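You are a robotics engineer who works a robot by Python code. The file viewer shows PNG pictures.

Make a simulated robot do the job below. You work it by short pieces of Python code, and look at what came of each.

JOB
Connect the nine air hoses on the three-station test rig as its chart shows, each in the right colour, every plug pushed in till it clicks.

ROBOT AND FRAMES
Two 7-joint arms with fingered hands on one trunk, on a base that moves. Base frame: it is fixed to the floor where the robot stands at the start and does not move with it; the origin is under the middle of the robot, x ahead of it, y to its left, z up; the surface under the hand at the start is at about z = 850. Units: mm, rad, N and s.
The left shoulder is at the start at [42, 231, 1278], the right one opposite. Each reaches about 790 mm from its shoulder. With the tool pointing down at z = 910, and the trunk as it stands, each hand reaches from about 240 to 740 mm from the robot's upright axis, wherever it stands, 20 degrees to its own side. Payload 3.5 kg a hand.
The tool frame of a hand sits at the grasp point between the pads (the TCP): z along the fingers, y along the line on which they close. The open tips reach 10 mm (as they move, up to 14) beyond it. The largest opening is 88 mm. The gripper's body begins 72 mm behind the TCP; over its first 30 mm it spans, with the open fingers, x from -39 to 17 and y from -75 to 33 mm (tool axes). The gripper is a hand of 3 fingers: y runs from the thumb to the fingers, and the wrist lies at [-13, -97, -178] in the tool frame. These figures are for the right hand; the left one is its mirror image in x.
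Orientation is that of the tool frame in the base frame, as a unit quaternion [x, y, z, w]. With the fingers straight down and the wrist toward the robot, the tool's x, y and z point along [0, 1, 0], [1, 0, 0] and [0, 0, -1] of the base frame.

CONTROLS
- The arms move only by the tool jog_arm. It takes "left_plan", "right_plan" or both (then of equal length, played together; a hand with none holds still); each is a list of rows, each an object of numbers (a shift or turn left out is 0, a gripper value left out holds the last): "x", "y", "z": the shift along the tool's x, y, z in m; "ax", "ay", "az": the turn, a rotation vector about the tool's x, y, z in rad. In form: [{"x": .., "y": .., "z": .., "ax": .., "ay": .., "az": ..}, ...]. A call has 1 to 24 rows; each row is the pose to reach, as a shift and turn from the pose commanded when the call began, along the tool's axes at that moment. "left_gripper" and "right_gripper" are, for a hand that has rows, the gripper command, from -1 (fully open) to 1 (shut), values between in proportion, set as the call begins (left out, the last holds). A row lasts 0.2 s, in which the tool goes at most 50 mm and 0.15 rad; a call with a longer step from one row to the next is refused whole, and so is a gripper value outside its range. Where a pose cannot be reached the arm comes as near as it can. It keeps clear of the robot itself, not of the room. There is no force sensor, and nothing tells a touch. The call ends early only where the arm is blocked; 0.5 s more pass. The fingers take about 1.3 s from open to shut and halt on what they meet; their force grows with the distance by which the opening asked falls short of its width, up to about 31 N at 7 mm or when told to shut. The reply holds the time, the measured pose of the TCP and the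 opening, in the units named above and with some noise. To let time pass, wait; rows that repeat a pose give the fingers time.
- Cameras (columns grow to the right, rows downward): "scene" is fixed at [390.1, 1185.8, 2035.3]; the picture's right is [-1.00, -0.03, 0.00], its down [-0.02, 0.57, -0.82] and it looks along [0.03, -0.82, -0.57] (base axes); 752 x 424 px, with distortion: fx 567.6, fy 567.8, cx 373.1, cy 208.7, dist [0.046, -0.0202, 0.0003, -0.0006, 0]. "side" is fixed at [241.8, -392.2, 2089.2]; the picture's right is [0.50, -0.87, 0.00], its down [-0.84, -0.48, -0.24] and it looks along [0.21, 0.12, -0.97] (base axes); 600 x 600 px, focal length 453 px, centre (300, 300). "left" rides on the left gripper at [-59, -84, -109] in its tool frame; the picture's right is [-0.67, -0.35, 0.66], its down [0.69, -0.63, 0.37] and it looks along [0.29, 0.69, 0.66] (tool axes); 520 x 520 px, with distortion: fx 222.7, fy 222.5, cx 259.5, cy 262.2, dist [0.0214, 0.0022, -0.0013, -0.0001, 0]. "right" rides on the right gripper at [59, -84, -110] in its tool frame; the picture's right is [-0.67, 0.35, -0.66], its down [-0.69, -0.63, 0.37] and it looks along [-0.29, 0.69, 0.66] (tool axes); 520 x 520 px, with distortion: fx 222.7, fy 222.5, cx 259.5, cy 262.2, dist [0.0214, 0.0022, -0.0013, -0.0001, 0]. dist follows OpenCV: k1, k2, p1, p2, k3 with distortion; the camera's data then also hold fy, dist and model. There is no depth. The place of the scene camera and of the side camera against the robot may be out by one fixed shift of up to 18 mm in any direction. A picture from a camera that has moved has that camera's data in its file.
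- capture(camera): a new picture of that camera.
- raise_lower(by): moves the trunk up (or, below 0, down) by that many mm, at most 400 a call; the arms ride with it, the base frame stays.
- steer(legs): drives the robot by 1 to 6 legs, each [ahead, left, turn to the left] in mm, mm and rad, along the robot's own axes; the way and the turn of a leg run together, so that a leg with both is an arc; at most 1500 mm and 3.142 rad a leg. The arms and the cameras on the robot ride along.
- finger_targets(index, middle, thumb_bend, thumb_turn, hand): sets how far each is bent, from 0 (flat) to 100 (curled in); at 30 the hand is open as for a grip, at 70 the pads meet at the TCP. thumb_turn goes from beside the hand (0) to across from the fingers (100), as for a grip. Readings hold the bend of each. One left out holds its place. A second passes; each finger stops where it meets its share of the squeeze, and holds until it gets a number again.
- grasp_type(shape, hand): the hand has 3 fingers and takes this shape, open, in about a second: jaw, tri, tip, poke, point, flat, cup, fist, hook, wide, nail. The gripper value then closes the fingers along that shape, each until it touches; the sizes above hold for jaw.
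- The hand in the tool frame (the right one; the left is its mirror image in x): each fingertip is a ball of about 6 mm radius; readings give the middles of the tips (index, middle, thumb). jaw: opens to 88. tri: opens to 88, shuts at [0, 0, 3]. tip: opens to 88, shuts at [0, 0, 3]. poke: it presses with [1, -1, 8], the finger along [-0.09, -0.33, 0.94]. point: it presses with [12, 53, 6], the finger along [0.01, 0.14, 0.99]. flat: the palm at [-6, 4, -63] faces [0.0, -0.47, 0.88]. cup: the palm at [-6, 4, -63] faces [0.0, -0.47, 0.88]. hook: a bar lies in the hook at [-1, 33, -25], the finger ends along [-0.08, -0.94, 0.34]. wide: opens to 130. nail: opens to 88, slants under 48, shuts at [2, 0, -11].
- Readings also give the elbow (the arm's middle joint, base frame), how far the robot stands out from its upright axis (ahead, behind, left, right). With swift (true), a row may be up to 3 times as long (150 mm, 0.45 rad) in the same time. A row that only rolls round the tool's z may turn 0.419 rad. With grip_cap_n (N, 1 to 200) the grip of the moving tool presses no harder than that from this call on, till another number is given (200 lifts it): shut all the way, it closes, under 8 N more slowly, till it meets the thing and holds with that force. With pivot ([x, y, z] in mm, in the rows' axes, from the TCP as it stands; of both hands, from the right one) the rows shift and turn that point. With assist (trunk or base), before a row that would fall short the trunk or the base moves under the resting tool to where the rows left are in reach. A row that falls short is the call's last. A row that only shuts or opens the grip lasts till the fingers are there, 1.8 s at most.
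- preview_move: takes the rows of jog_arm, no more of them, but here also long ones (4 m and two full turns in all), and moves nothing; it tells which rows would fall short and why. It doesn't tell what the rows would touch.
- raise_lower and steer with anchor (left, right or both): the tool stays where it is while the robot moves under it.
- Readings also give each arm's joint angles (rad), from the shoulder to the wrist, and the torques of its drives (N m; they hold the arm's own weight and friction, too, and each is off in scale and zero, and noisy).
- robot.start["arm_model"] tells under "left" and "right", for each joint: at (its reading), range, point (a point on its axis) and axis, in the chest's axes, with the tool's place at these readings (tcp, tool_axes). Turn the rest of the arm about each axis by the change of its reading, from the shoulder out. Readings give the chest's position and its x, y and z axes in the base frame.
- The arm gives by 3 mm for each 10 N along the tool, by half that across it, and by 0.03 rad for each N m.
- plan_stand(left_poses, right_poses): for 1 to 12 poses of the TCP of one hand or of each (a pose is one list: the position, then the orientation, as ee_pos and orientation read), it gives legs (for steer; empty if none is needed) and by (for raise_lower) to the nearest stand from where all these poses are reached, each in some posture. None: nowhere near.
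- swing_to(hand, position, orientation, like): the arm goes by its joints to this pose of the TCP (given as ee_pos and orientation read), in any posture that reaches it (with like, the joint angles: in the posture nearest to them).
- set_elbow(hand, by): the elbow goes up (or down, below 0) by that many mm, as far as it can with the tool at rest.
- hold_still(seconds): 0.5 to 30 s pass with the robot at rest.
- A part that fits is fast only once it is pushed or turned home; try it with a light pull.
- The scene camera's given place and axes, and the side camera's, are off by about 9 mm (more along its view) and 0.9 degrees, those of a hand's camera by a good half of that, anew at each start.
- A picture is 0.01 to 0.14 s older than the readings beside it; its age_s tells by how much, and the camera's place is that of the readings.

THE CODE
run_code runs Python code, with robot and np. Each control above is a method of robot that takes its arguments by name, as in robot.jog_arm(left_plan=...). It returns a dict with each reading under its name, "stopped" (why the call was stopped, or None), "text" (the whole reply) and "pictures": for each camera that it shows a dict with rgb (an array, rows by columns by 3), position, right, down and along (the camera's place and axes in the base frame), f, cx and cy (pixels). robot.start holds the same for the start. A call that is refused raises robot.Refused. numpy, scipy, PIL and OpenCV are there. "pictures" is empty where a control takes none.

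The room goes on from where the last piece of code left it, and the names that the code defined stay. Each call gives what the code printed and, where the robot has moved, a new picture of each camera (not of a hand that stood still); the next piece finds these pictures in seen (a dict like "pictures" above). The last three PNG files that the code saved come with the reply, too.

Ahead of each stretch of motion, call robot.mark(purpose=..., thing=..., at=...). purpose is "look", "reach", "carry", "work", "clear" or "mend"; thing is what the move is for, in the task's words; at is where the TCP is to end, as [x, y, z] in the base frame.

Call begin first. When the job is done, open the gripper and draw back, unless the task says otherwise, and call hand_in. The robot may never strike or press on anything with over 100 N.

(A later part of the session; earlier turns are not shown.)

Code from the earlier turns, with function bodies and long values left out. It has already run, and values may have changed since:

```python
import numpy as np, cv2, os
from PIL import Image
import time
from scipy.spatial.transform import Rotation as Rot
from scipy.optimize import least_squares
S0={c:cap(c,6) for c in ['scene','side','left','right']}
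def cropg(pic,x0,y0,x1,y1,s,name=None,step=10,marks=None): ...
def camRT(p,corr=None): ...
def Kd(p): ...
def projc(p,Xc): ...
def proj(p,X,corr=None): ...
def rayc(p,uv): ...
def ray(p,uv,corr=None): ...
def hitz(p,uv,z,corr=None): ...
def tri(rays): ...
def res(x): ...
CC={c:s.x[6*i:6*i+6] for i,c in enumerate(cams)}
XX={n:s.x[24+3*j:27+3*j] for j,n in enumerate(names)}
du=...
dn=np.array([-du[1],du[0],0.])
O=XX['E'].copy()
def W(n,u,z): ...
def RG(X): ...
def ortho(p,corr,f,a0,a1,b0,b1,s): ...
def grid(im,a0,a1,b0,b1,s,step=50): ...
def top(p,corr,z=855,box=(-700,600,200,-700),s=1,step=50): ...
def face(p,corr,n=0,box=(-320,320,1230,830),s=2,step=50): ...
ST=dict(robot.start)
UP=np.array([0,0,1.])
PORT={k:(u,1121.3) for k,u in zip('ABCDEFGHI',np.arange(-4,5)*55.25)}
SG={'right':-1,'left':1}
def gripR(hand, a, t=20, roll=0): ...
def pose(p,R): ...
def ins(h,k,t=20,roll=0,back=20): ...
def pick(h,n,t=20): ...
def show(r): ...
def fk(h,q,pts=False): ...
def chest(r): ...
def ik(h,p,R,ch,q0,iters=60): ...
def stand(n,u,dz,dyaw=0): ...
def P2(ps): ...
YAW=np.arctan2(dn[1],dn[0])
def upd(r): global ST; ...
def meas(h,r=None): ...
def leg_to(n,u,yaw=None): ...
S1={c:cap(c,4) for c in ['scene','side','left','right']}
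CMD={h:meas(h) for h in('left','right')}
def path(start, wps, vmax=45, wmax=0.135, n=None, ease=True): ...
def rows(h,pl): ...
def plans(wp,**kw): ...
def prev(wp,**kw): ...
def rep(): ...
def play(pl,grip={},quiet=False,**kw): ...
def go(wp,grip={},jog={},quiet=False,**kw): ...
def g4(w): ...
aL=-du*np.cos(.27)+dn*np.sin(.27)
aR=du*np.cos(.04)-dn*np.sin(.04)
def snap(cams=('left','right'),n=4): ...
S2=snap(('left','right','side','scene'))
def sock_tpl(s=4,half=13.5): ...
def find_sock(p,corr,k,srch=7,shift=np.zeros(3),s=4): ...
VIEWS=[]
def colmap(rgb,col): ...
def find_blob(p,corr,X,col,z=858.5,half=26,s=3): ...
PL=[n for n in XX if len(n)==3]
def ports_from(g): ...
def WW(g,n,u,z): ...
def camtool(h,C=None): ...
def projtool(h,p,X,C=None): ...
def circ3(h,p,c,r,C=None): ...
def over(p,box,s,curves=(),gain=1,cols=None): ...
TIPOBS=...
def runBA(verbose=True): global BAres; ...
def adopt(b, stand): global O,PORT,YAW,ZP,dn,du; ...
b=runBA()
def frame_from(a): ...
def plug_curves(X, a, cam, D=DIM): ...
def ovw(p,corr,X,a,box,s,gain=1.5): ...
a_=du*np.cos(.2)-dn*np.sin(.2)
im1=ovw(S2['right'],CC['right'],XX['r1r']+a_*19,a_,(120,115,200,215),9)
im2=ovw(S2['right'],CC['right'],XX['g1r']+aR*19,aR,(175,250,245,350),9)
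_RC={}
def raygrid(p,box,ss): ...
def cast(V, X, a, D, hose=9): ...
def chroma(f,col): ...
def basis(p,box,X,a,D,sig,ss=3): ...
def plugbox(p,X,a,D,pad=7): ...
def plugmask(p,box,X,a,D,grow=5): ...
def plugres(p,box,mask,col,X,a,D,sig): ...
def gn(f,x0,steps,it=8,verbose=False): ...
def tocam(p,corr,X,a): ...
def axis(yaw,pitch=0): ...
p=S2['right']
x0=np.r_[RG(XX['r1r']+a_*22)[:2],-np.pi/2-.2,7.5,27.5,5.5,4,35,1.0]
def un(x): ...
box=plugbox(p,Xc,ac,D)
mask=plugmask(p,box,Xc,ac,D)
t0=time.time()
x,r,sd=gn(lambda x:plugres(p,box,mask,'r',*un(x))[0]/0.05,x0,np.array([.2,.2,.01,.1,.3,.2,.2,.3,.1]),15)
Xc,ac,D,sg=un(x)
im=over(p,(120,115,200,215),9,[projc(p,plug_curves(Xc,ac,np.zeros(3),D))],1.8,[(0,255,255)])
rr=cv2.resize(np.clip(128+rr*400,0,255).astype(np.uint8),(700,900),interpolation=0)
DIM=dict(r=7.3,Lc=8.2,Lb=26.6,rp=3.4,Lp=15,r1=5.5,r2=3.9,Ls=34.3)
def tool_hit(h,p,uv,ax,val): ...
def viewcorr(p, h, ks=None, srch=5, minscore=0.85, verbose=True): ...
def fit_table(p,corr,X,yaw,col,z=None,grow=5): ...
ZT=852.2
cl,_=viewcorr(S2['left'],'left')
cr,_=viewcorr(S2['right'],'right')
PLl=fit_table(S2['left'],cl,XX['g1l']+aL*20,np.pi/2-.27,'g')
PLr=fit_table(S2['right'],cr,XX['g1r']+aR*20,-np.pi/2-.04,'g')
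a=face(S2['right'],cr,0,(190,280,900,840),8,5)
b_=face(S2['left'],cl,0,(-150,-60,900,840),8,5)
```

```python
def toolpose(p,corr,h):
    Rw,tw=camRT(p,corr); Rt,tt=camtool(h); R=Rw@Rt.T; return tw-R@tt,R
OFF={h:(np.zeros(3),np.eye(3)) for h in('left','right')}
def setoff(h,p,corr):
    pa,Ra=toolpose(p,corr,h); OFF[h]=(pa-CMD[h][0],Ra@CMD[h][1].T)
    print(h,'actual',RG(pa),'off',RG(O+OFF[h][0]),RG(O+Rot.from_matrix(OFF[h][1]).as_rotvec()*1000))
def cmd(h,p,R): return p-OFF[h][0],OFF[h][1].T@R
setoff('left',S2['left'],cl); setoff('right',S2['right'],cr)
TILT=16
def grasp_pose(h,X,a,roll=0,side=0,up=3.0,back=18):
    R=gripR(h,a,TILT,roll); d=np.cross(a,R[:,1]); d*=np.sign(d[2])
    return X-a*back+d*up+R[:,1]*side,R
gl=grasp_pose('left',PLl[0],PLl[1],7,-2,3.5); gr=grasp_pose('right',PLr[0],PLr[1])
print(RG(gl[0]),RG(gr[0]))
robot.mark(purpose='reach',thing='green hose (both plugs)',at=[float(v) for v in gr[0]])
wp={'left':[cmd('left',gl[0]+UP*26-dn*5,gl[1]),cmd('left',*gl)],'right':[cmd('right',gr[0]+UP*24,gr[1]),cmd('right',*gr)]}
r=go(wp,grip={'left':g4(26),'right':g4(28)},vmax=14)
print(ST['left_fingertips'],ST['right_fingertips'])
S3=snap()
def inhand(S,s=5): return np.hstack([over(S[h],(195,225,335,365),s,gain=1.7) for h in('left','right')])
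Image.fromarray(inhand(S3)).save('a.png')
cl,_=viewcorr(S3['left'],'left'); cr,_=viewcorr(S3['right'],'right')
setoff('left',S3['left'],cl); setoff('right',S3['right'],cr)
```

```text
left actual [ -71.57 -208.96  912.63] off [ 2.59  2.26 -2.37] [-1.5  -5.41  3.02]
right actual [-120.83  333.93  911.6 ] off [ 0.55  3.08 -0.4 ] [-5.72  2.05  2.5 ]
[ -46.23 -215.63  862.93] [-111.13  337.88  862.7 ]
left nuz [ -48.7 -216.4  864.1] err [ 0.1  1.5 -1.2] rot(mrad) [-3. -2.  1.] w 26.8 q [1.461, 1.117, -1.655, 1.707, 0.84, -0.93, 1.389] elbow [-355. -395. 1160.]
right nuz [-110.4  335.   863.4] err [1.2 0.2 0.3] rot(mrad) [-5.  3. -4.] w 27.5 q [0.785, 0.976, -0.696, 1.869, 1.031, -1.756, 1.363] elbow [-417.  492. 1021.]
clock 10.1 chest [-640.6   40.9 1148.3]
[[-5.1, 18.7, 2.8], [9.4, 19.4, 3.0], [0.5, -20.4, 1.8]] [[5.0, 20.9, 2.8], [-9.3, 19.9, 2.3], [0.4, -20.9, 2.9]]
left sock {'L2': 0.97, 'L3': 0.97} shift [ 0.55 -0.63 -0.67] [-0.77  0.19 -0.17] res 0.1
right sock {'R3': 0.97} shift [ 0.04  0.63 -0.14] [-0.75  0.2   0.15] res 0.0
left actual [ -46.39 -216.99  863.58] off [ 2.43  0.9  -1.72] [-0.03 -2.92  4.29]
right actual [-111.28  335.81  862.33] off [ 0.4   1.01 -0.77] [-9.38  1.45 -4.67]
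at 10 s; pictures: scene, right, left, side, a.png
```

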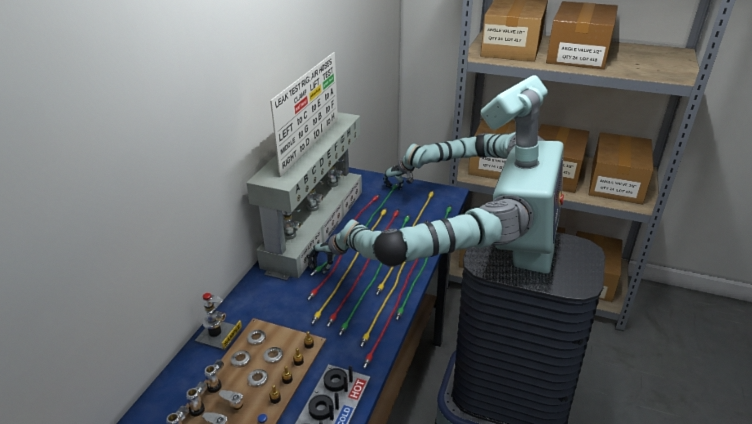

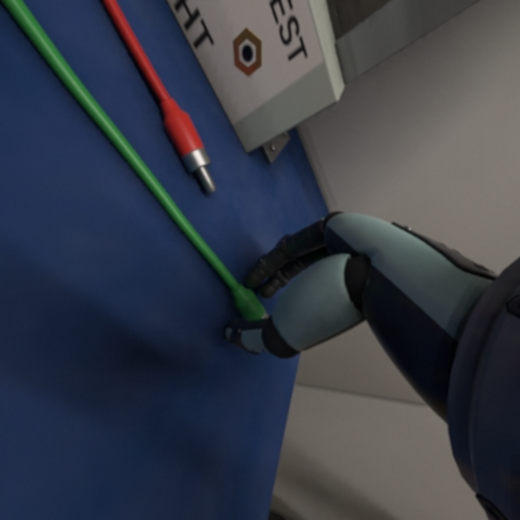

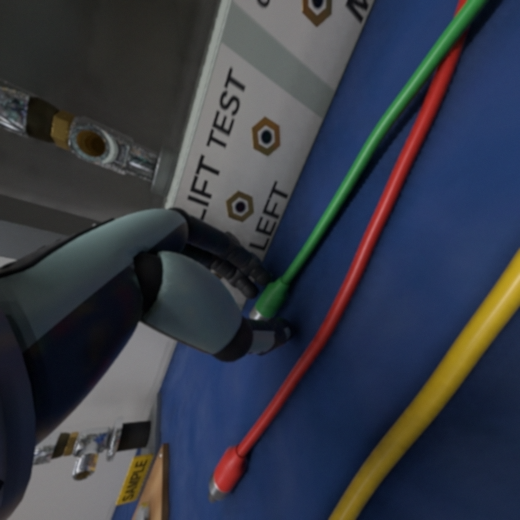

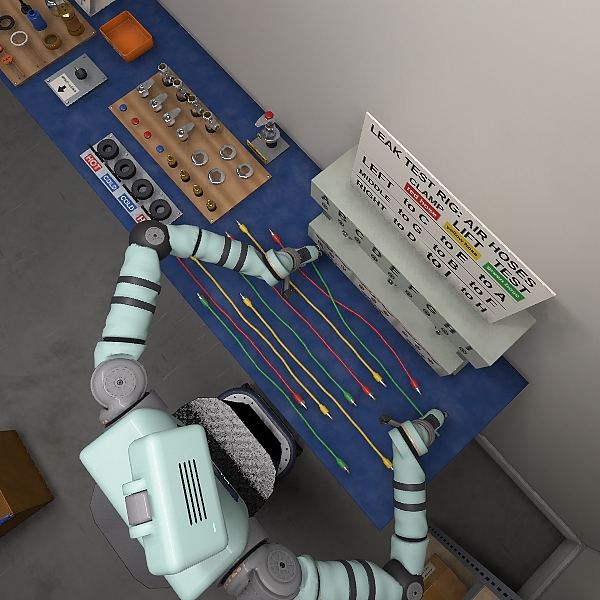

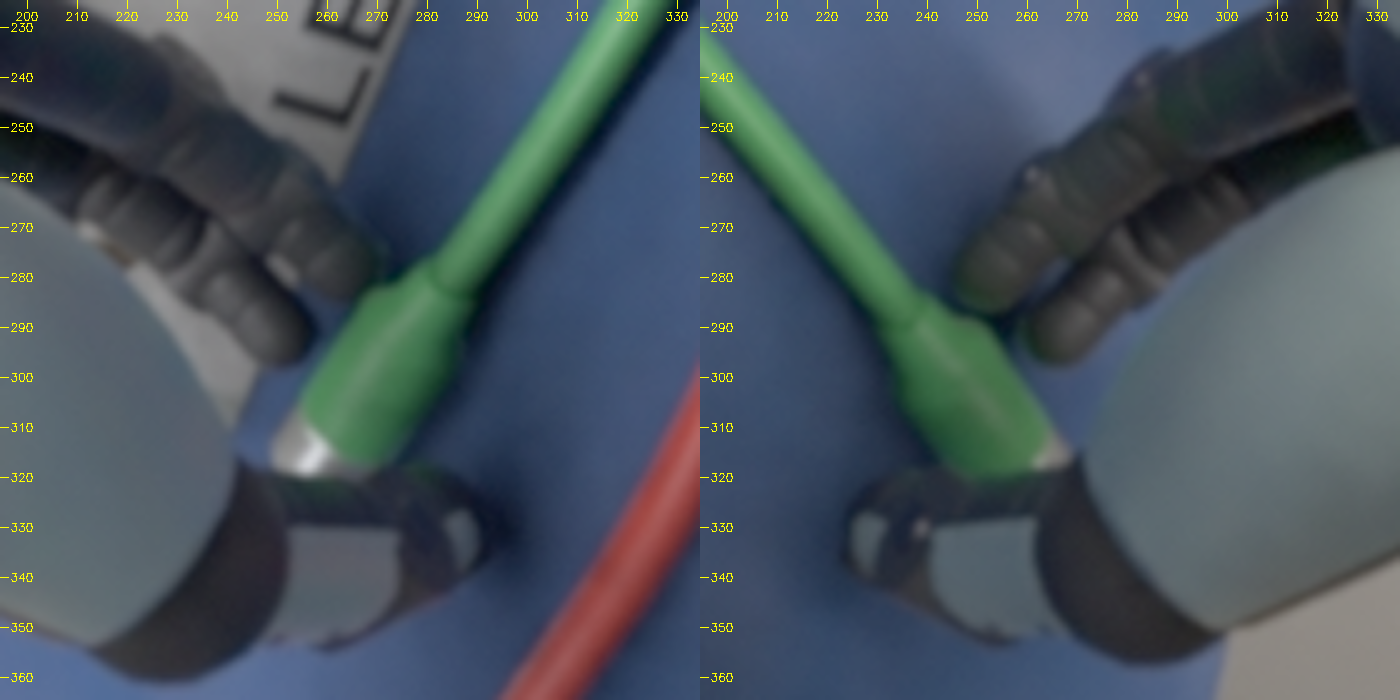

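```python
PLl=fit_table(S3['left'],cl,PLl[0],np.radians(74.3),'g',grow=3)
print(RG(PLl[0]))
robot.mark(purpose='reach',thing='green hose (both plugs)',at=[float(v) for v in gr[0]])
tl=(CMD['left'][0]-UP*0.3,CMD['left'][1]); tr=(CMD['right'][0]+PLr[1]*2.2,CMD['right'][1])
r=play({'left':[tl]*4,'right':[tr]*4},grip={'left':1,'right':1})
print(ST['left_fingertips'],ST['right_fingertips'],ST['left_bend'],ST['right_bend'])
S4=snap(); Image.fromarray(inhand(S4)).save('a.png')
```

```text
plug [ -39.63 -232.19    1.3 ] yaw deg 74.7 rms 1.47
[ -39.63 -232.19  859.7 ]
left nuz [ -47.7 -215.6  863.4] err [ 1.1  2.3 -1.6] rot(mrad) [-3. -2.  1.] w 10.8 q [1.459, 1.117, -1.655, 1.71, 0.838, -0.932, 1.391] elbow [-355. -395. 1160.]
right nuz [-112.9  337.9  861.7] err [-1.2  0.9 -1.4] rot(mrad) [-5.  3. -4.] w 10.2 q [0.78, 0.983, -0.693, 1.869, 1.031, -1.749, 1.358] elbow [-418.  493. 1019.]
clock 11.4 chest [-640.8   41.2 1148.3]
[[-4.0, 10.9, 3.0], [9.4, 10.5, 2.7], [1.0, -11.2, 2.2]] [[5.0, 10.2, 3.9], [-9.3, 10.1, 3.7], [-0.7, -10.7, 2.3]] [66.0, 66.0, 65.0, 100.0] [66.0, 66.0, 65.0, 100.0]
at 12 s; pictures: scene, right, left, side, a.png
```

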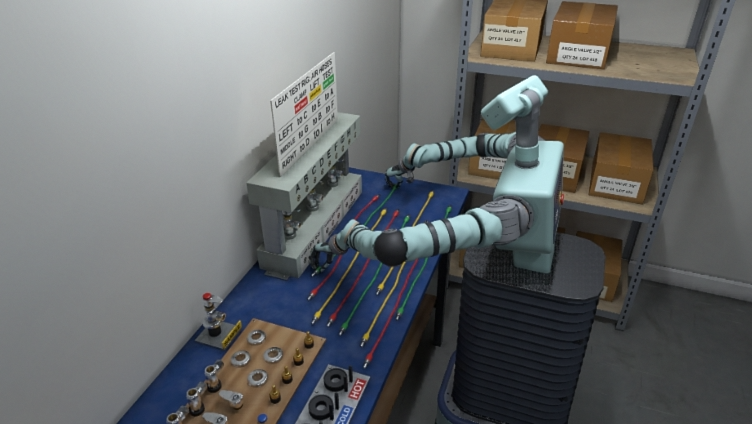

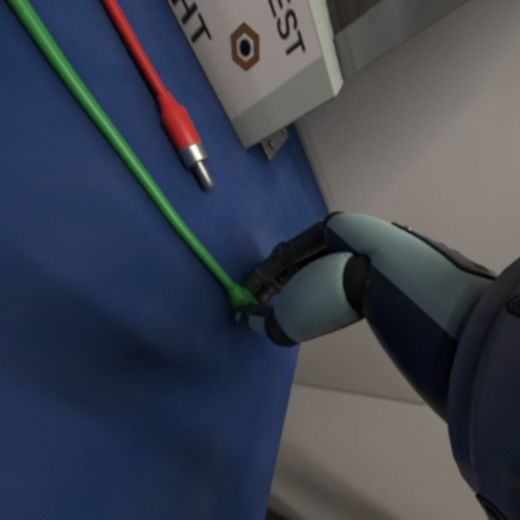

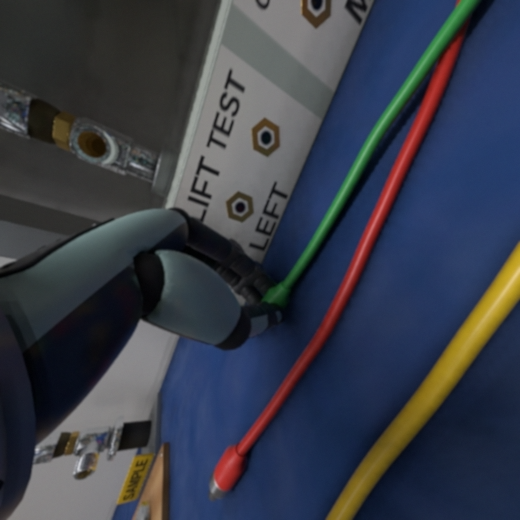

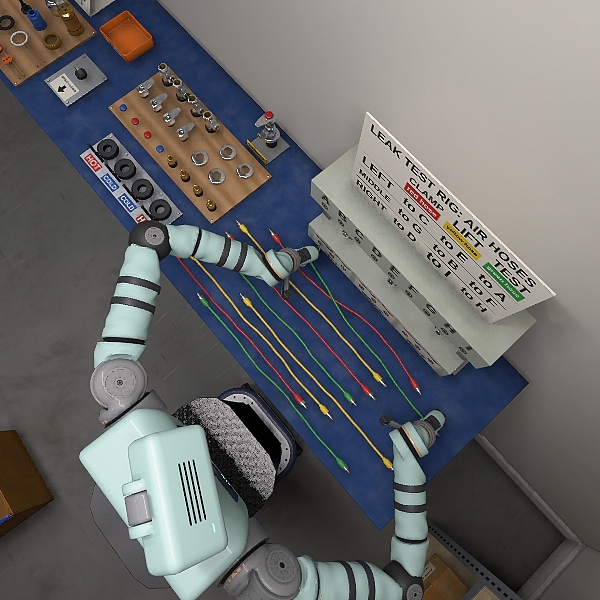

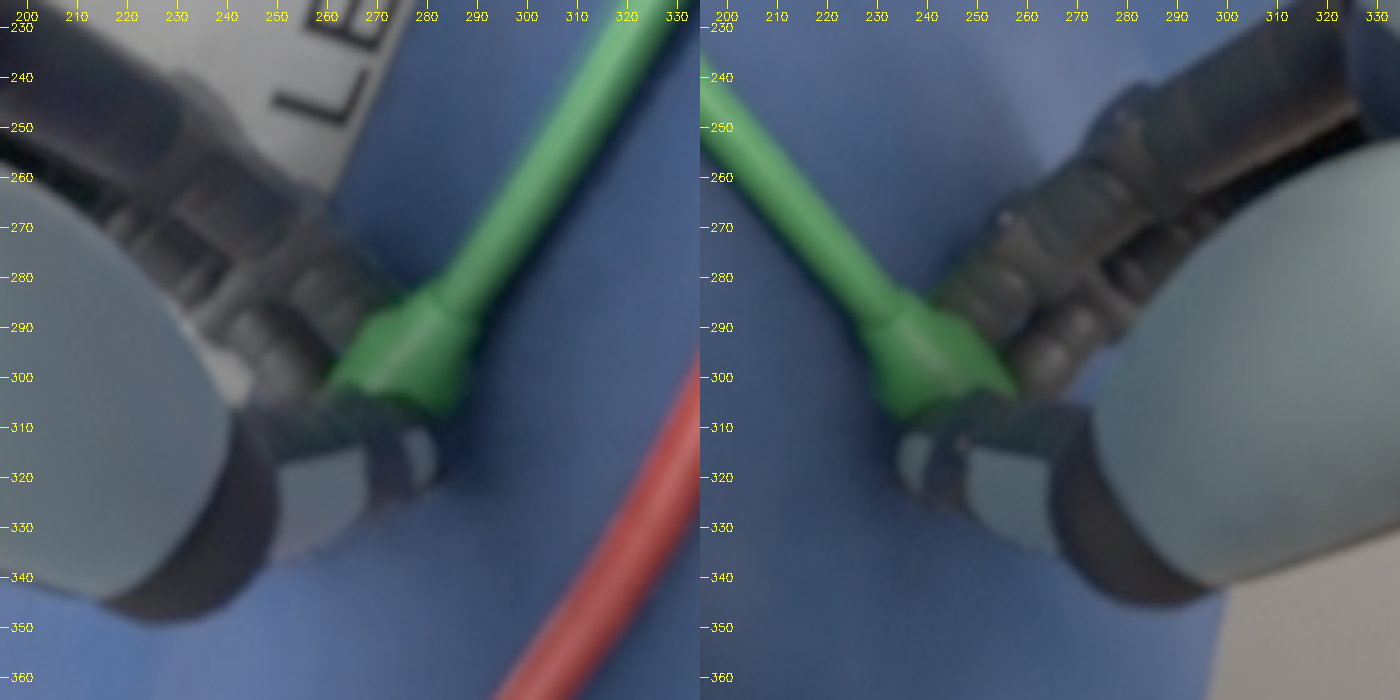

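```python
def GR(h,yawdeg,roll=0,t=None): return gripR(h,axis(np.radians(yawdeg)),TILT if t is None else t,roll)
wp={'left':[(W(-62,-205,905),GR('left',73,7)),(W(-120,-165,1020),GR('left',45,8)),(W(-120,-90,1105),GR('left',8,10)),(W(-62,-62,1125),GR('left',0,10))],
    'right':[(W(-114,322,905),GR('right',-90,0)),(W(-135,235,1020),GR('right',-55,4)),(W(-125,110,1105),GR('right',-10,10)),(W(-55,55,1125),GR('right',0,10))]}
r=prev(wp,vmax=36,wmax=0.12)
```

```text
18 every row is in reach
left fingertips at the last pose, as now bent (base frame): [[546.0, -362.0, 1122.0], [558.0, -366.0, 1125.0], [557.0, -345.0, 1122.0]]
right fingertips at the last pose, as now bent (base frame): [[522.0, -454.0, 1121.0], [533.0, -459.0, 1126.0], [520.0, -474.0, 1121.0]]
at 12 s; pictures: scene, side
```

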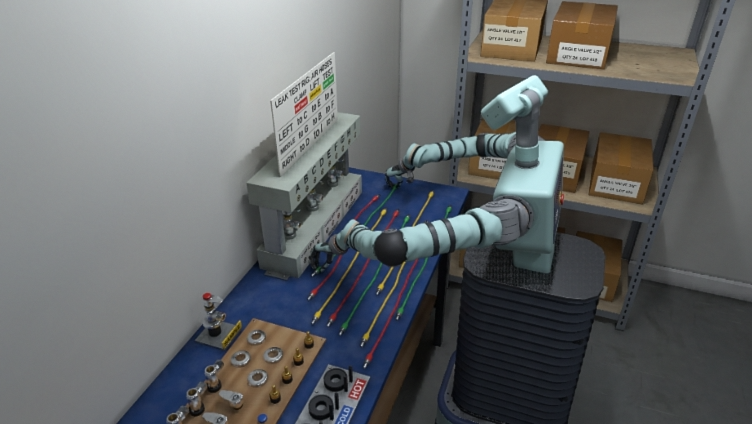

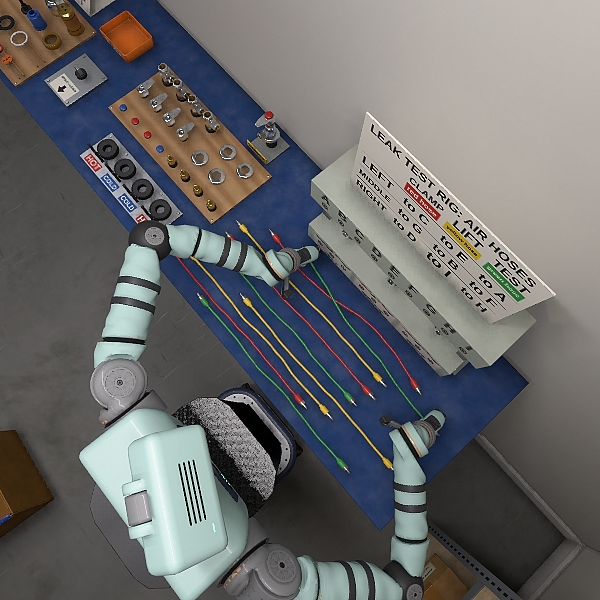

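```python
robot.mark(purpose='carry',thing='green hose to port F',at=[float(v) for v in W(-55,55,1125)])
r=go(wp,vmax=36,wmax=0.12)
print(ST['left_fingertips'],ST['right_fingertips'])
S5=snap(('left','right','side','scene')); Image.fromarray(inhand(S5)).save('a.png')
cl,_=viewcorr(S5['left'],'left'); cr,_=viewcorr(S5['right'],'right')
setoff('left',S5['left'],cl); setoff('right',S5['right'],cr)
```

```text
left nuz [ -62.5  -61.1 1123.5] err [-0.5  0.9 -1.5] rot(mrad) [-2. -0. -2.] w 0.0 q [1.77, 1.045, -1.286, 1.365, 2.601, -1.162, -0.728] elbow [-336. -350. 1237.]
right nuz [ -55.8   56.8 1123.4] err [-0.8  1.8 -1.6] rot(mrad) [-6. -1. -3.] w 0.2 q [1.47, 0.536, -0.478, 1.246, 1.995, -1.693, -0.262] elbow [-286.  330. 1126.]
clock 16.6 chest [-639.3   40.7 1146.2]
[[-4.6, -3.6, -0.2], [8.5, -5.3, -0.9], [1.0, 10.6, -3.8]] [[1.7, 4.0, 3.0], [-8.7, 3.1, 1.9], [-1.6, -1.2, 2.5]]
left sock {'C': 0.97, 'D': 0.97, 'L3': 0.94, 'M1': 0.95, 'M2': 0.95, 'M3': 0.96, 'R1': 0.95, 'R2': 0.95, 'R3': 0.95} shift [ 1.58  0.48 -0.41] [-1.13  2.54 -2.05] res 2.2
right sock {'F': 0.97, 'G': 0.97, 'L1': 0.93, 'L2': 0.94, 'L3': 0.96, 'M1': 0.96, 'M2': 0.95, 'M3': 0.94, 'R1': 0.95} shift [ 0.72 -0.93  0.1 ] [-2.25 -0.85  1.28] res 2.3
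left actual [ -61.48  -61.69 1123.22] off [ 0.52  0.31 -1.78] [ 2.23 -0.94 -0.26]
right actual [ -54.28   56.04 1123.28] off [ 0.72  1.04 -1.72] [-8.02  0.42 -2.83]
at 21 s; pictures: scene, right, left, side, a.png
```

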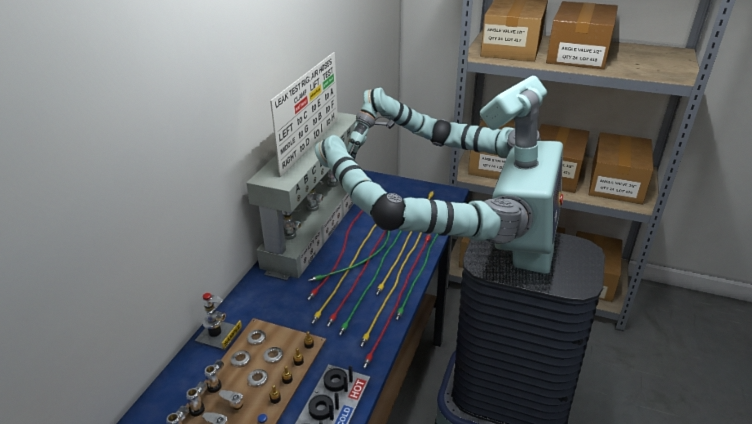

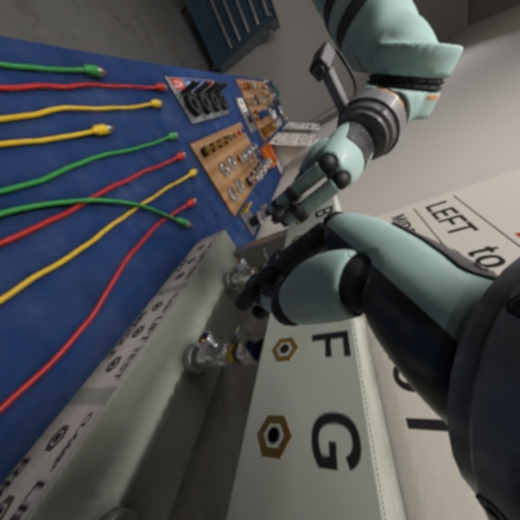

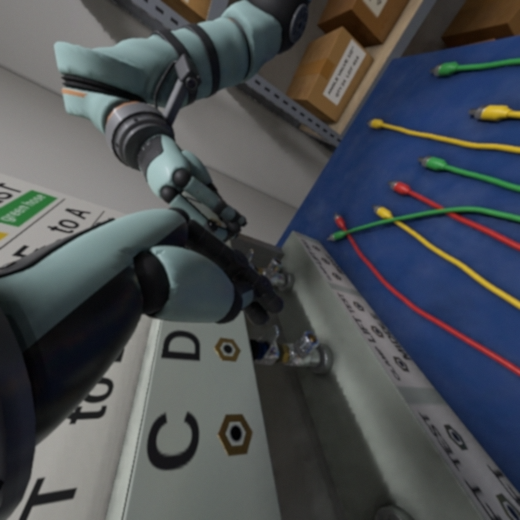

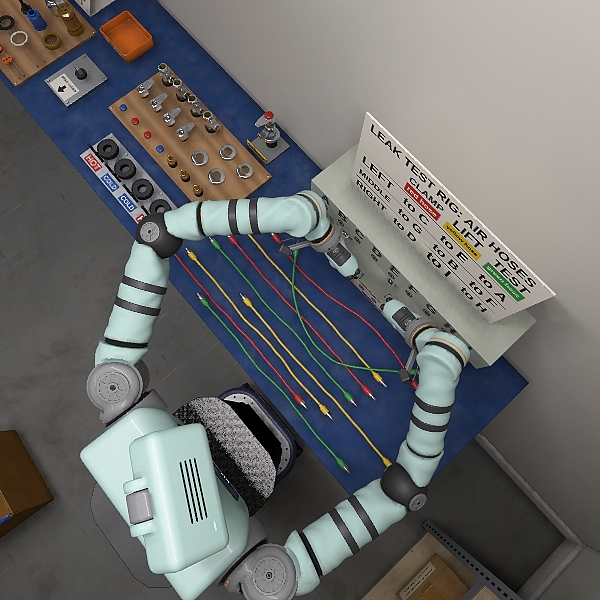

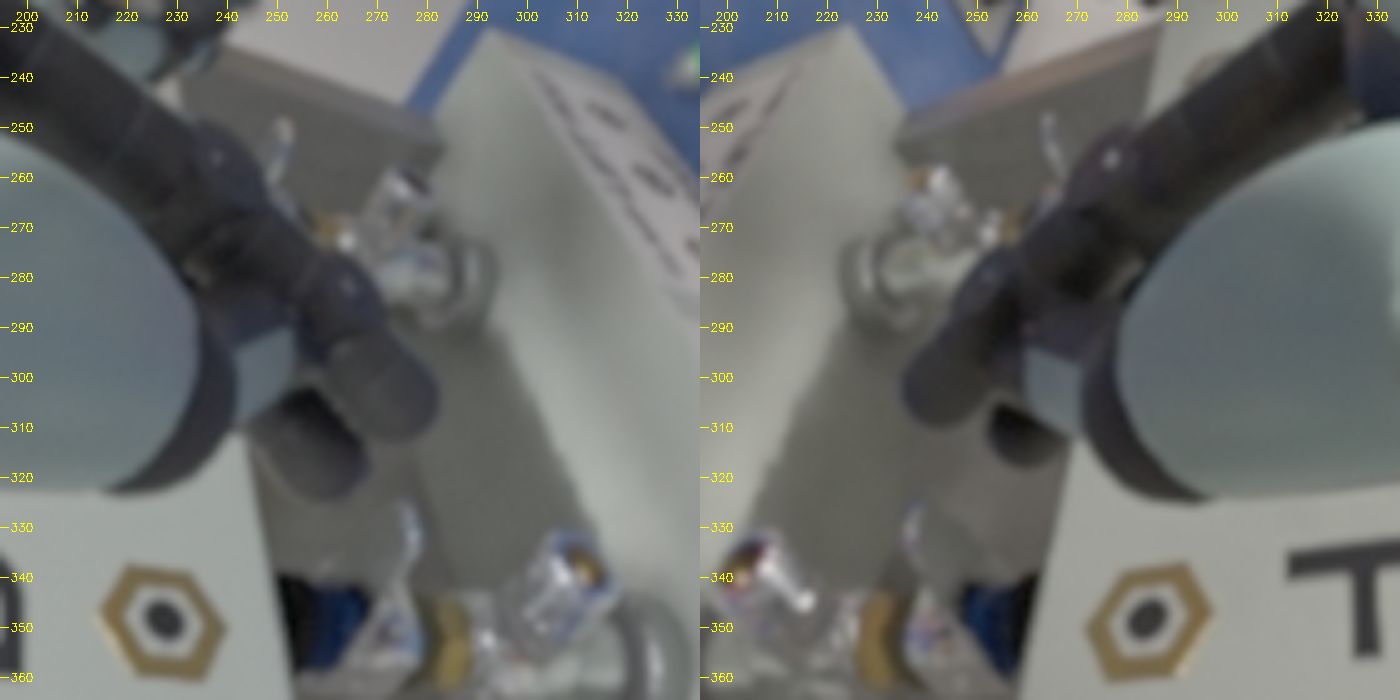

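```python
def axis_tool(h,pitch,yaw): return np.array([SG[h]*np.cos(pitch)*np.cos(yaw),np.sin(yaw),np.sin(pitch)*np.cos(yaw)])
def fit_hand(p,h,col,x0,prior,vmax=303,grow=4,show=True):
    # x: shoulder x,y,z in the tool frame, pitch, yaw ; prior: function giving extra residuals
    Rt,tt=camtool(h); un=lambda x:((x[:3]-tt)@Rt,axis_tool(h,x[3],x[4])@Rt)
    x0=np.array(x0,float)
    for k in range(2):
        Xc,ac=un(x0); box=plugbox(p,Xc,ac,DIM); mask=plugmask(p,box,Xc,ac,DIM,grow); mask[max(vmax-box[1],0):]=False
        x0,r,sd=gn(lambda x:np.r_[plugres(p,box,mask,col,*un(x),DIM,1.6)[0]/0.12,prior(x)],x0,np.array([.3,.3,.3,.015,.015]),12)
    Xc,ac=un(x0); a=axis_tool(h,x0[3],x0[4])
    cs=[projc(p,plug_curves(Xc,ac,np.zeros(3),DIM))]+[circ3(h,p,c,6) for c in p['st'][h+'_fingertips']]
    im=over(p,(215,265,305,345),8,cs,1.8,[(0,255,255)]+[(255,0,255)]*3)
    print(h,'shoulder',x0[:3],'pitch,yaw',np.degrees(x0[3:]),'at s=-18',x0[:3]-18*a,'rms',np.sqrt(np.mean(r*r)).round(2))
    return x0,im
ims=[]
for h in('left','right'):
    a=axis_tool(h,np.radians(16),0)
    x,im=fit_hand(S4[h],h,'g',np.r_[a*18+[0,0,3],np.radians(16),0],lambda x:[(x[1]-18*np.sin(x[4])+0.3)/0.05,(x[4])/0.01,(x[3]-np.radians(16))/0.01],vmax=301); ims.append(im)
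    print(S4[h]['st'][h+'_fingertips'])
Image.fromarray(np.hstack(ims)).save('a.png')
ims=[]
for h in('left','right'):
    a=axis_tool(h,np.radians(16),0)
    x,im=fit_hand(S3[h],h,'g',np.r_[a*18+[0,0,3],np.radians(16),0],lambda x:[(x[4])/0.01,(x[3]-np.radians(16))/0.01],vmax=316); ims.append(im)
Image.fromarray(np.hstack(ims)).save('b.png')
Image.fromarray(np.vstack([top(S5[c],CC[c],859,(-450,400,20,-300),1.5) for c in('side','left','right')])).save('c.png')
```

```text
left shoulder [16.21 -0.41  9.63] pitch,yaw [16.4  -0.37] at s=-18 [-1.06 -0.3   4.55] rms 0.71
[[-4.0, 10.9, 3.0], [9.4, 10.5, 2.7], [1.0, -11.2, 2.2]]
right shoulder [-15.88   0.14   8.74] pitch,yaw [15.58  1.41] at s=-18 [ 1.45 -0.31  3.91] rms 0.83
[[5.0, 10.2, 3.9], [-9.3, 10.1, 3.7], [-0.7, -10.7, 2.3]]
left shoulder [17.17  5.01 12.36] pitch,yaw [14.88 -1.02] at s=-18 [-0.22  5.33  7.74] rms 0.6
right shoulder [-20.28   2.9   11.32] pitch,yaw [14.95  0.01] at s=-18 [-2.89  2.89  6.67] rms 0.87
at 21 s; pictures: a.png, b.png, c.png
```

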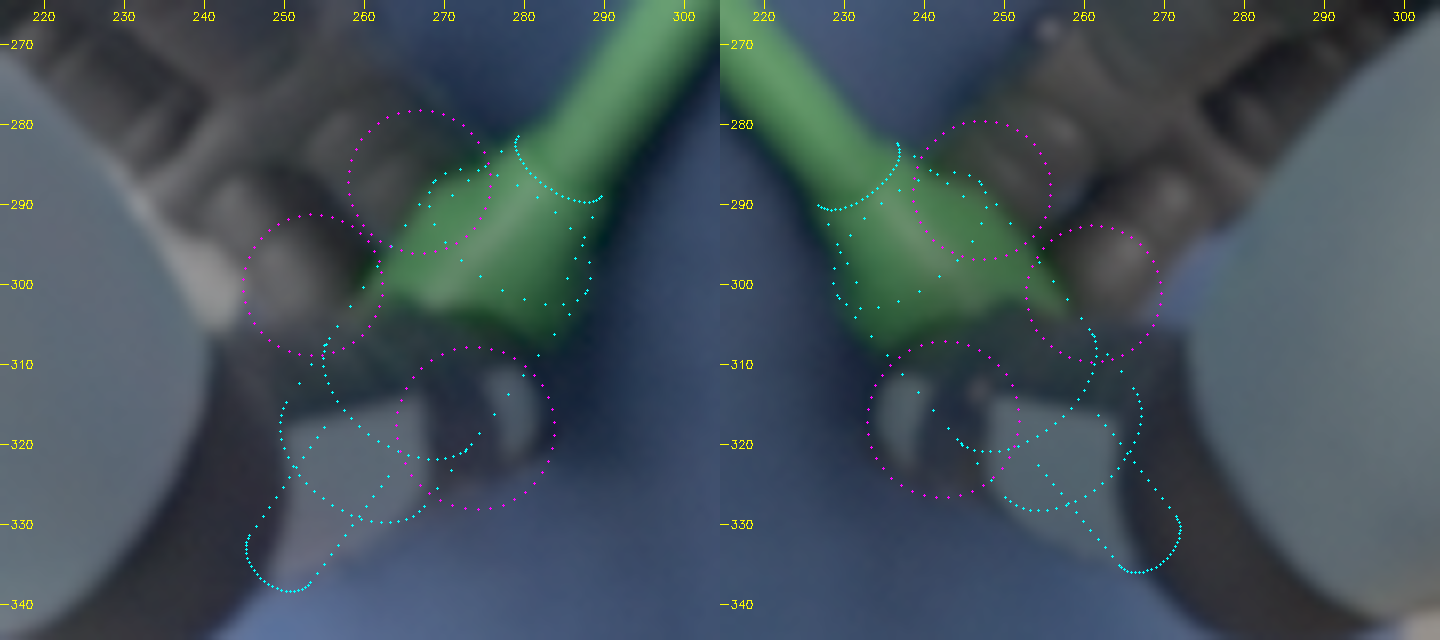

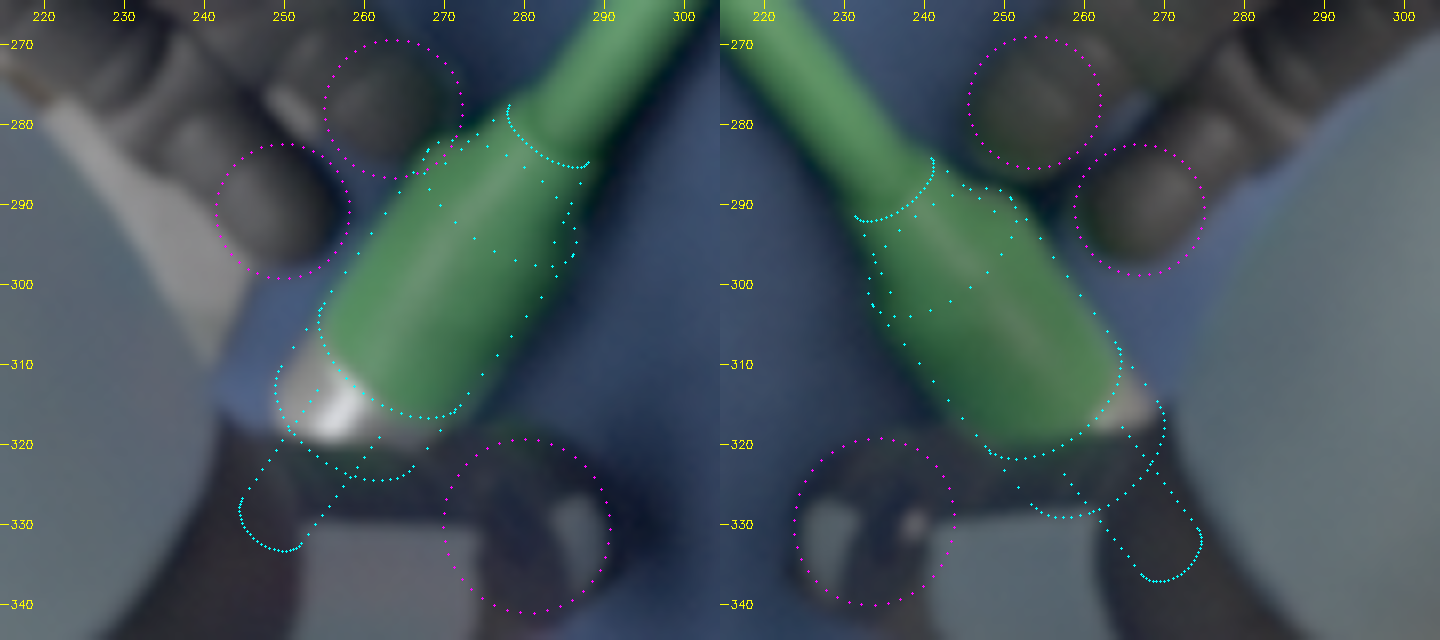

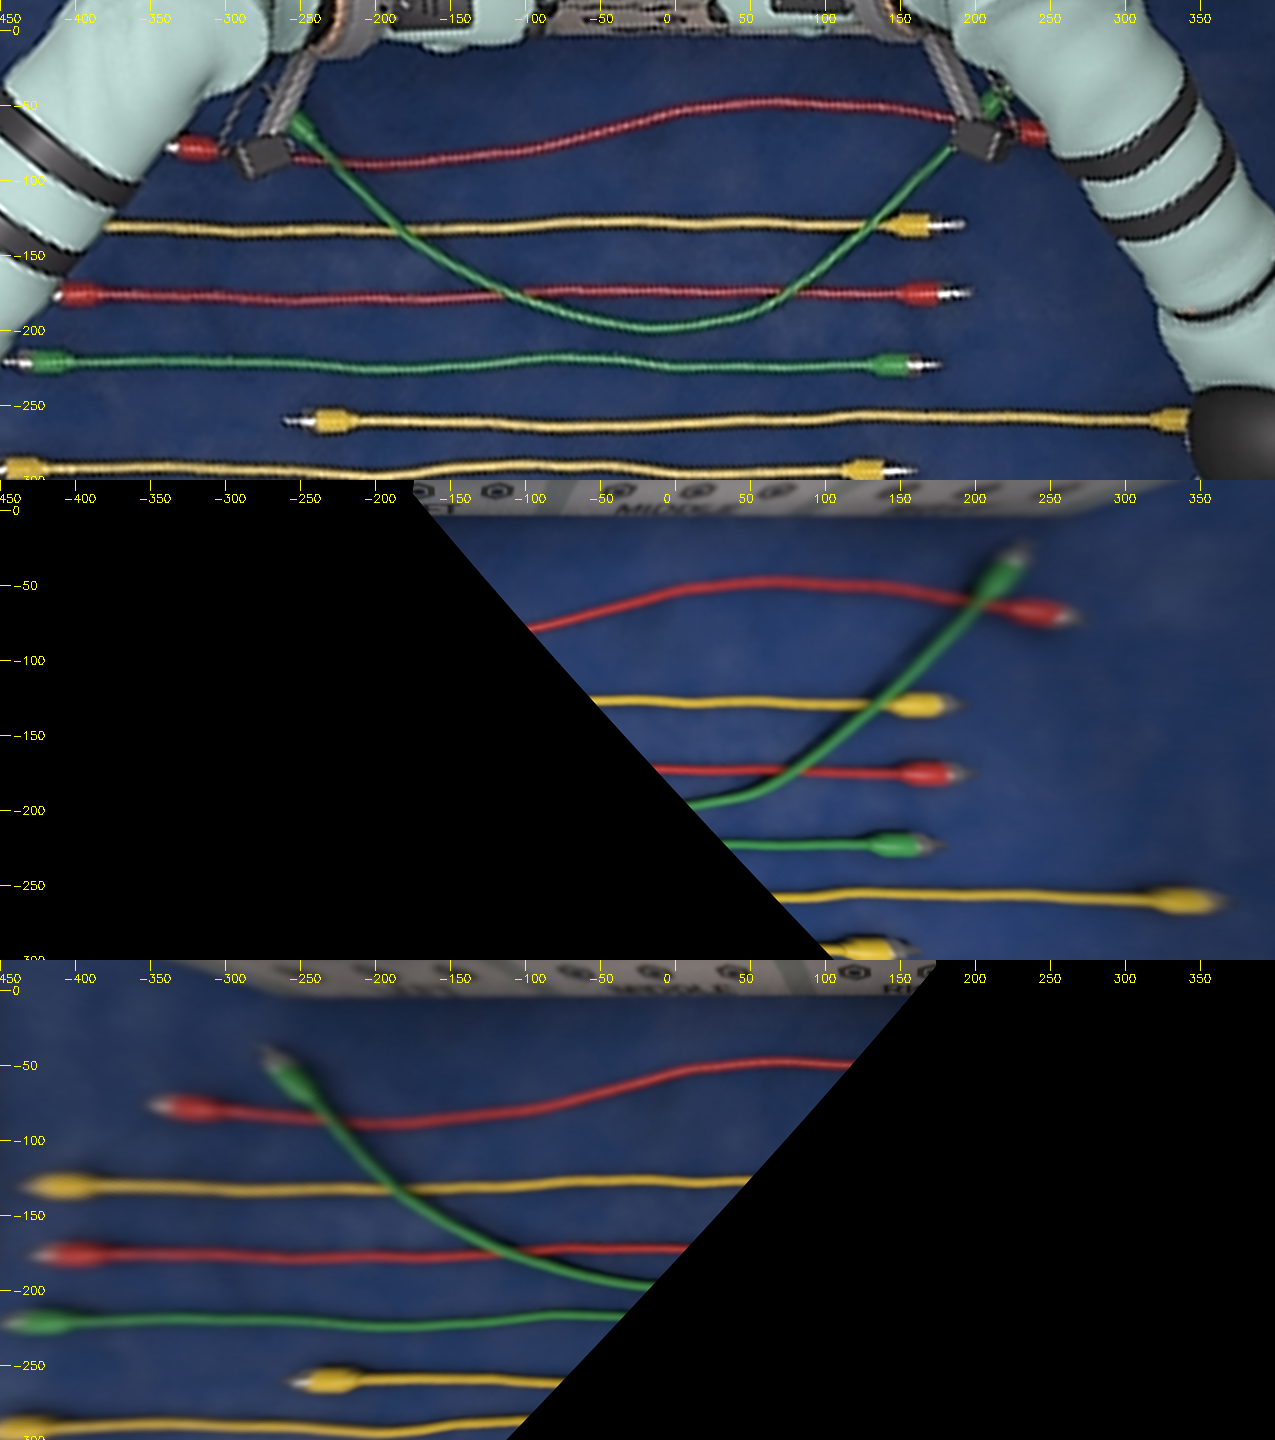

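```python
a=over(S5['left'],(110,110,270,260),5,gain=2.0); b_=over(S5['right'],(245,100,405,250),5,gain=2.0)
Image.fromarray(np.hstack([a,b_])).save('a.png')
ims=[over(S0['scene'],(330,110,400,180),8,gain=1.6),over(S1['scene'],(370,80,440,150),8,gain=1.6),over(S1['scene'],(432,45,502,115),8,gain=1.6)]
ims2=[over(S2['scene'],(300,200,370,270),8,gain=1.6),over(S4['scene'],(300,215,370,285),8,gain=1.6),over(S4['scene'],(370,135,440,205),8,gain=1.6)]
Image.fromarray(np.vstack([np.hstack(ims),np.hstack(ims2)])).save('b.png')
ims=[over(S['right'],(195,205,355,400),3,gain=2.4) for S in(S1,S2,S4,S5)]
Image.fromarray(np.hstack(ims)).save('c.png')
```

```text
Traceback (most recent call last):
  File "code27", line 5, in <module>
    ims2=[over(S2['scene'],(300,200,370,270),8,gain=1.6),over(S4['scene'],(300,215,370,285),8,gain=1.6),over(S4['scene'],(370,135,440,205),8,gain=1.6)]
                                                              ~~^^^^^^^^^
KeyError: 'scene'
at 21 s; pictures: a.png
```

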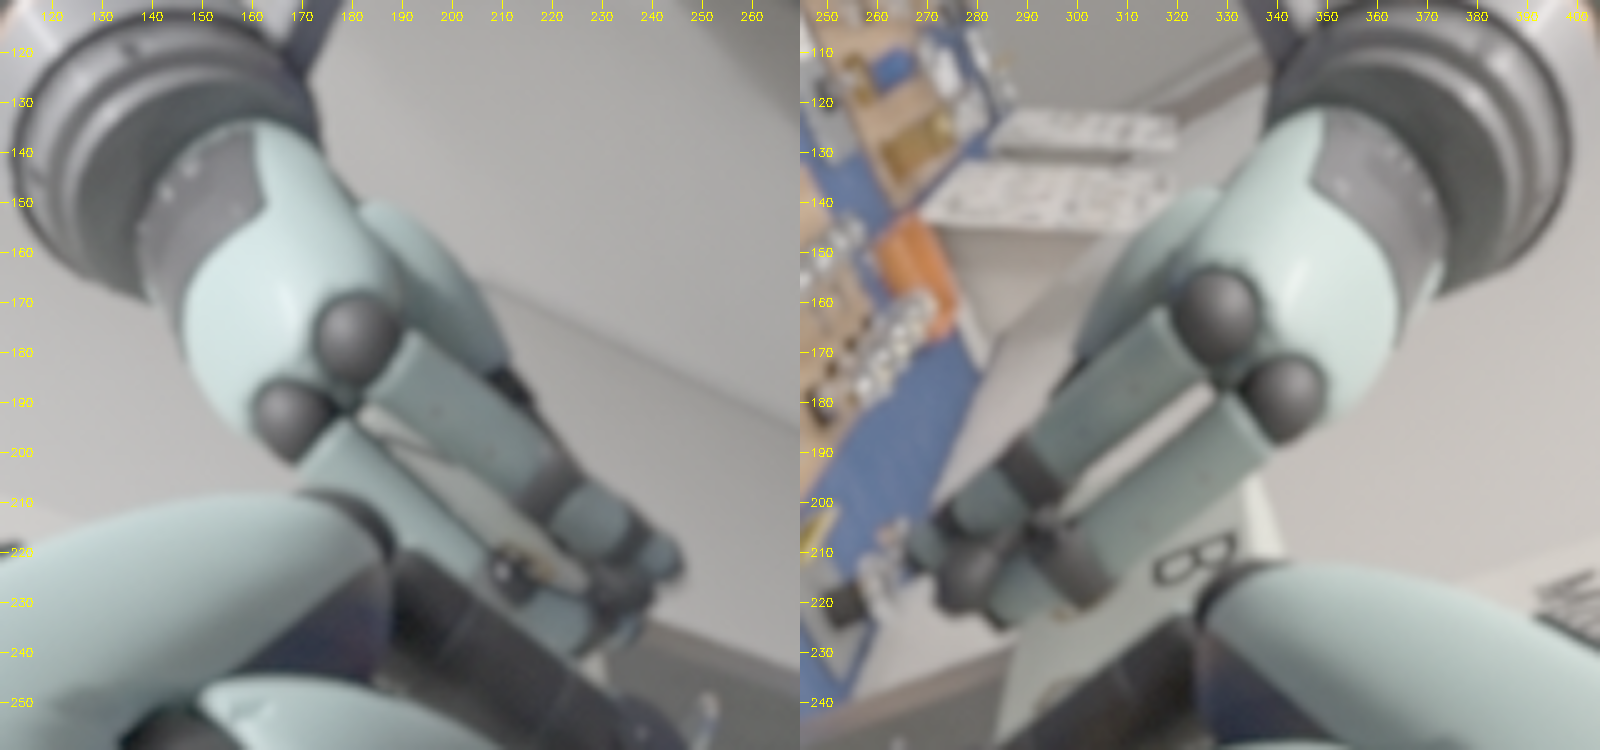

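```python
ims=[over(S0['scene'],(330,110,400,180),7,gain=1.6),over(S1['scene'],(370,80,440,150),7,gain=1.6),over(S2['scene'],(300,205,370,275),7,gain=1.6)]
Image.fromarray(np.hstack(ims)).save('b.png')
ims=[over(S['right'],(195,205,355,400),5,gain=2.4) for S in(S2,S4)]
Image.fromarray(np.hstack(ims)).save('c.png')
# triangulate right index joints from the own and the cross view (hand shut)
for nm,own,cross in(('MCP',(338,224),(181,177)),('PIP',(277,260),(220,205)),('DIP',(253,281),(235,218)),('tip',(243,302),(241,222))):
    X=tri([ray(S5['right'],own,cr),ray(S5['left'],cross,cl)]); p,R=toolpose(S5['right'],cr,'right'); print(nm,R.T@(X-p))
print(S5['right']['st']['right_bend'],S5['left']['st']['left_bend'])
```

```text
MCP [  9.01  23.56 -68.49]
PIP [ 10.22  15.98 -29.04]
DIP [ 7.96  8.48 -8.64]
tip [ 4.1  -2.75  1.03]
[70.0, 71.0, 70.0, 100.0] [73.0, 74.0, 71.0, 100.0]
at 21 s; pictures: b.png, c.png
```

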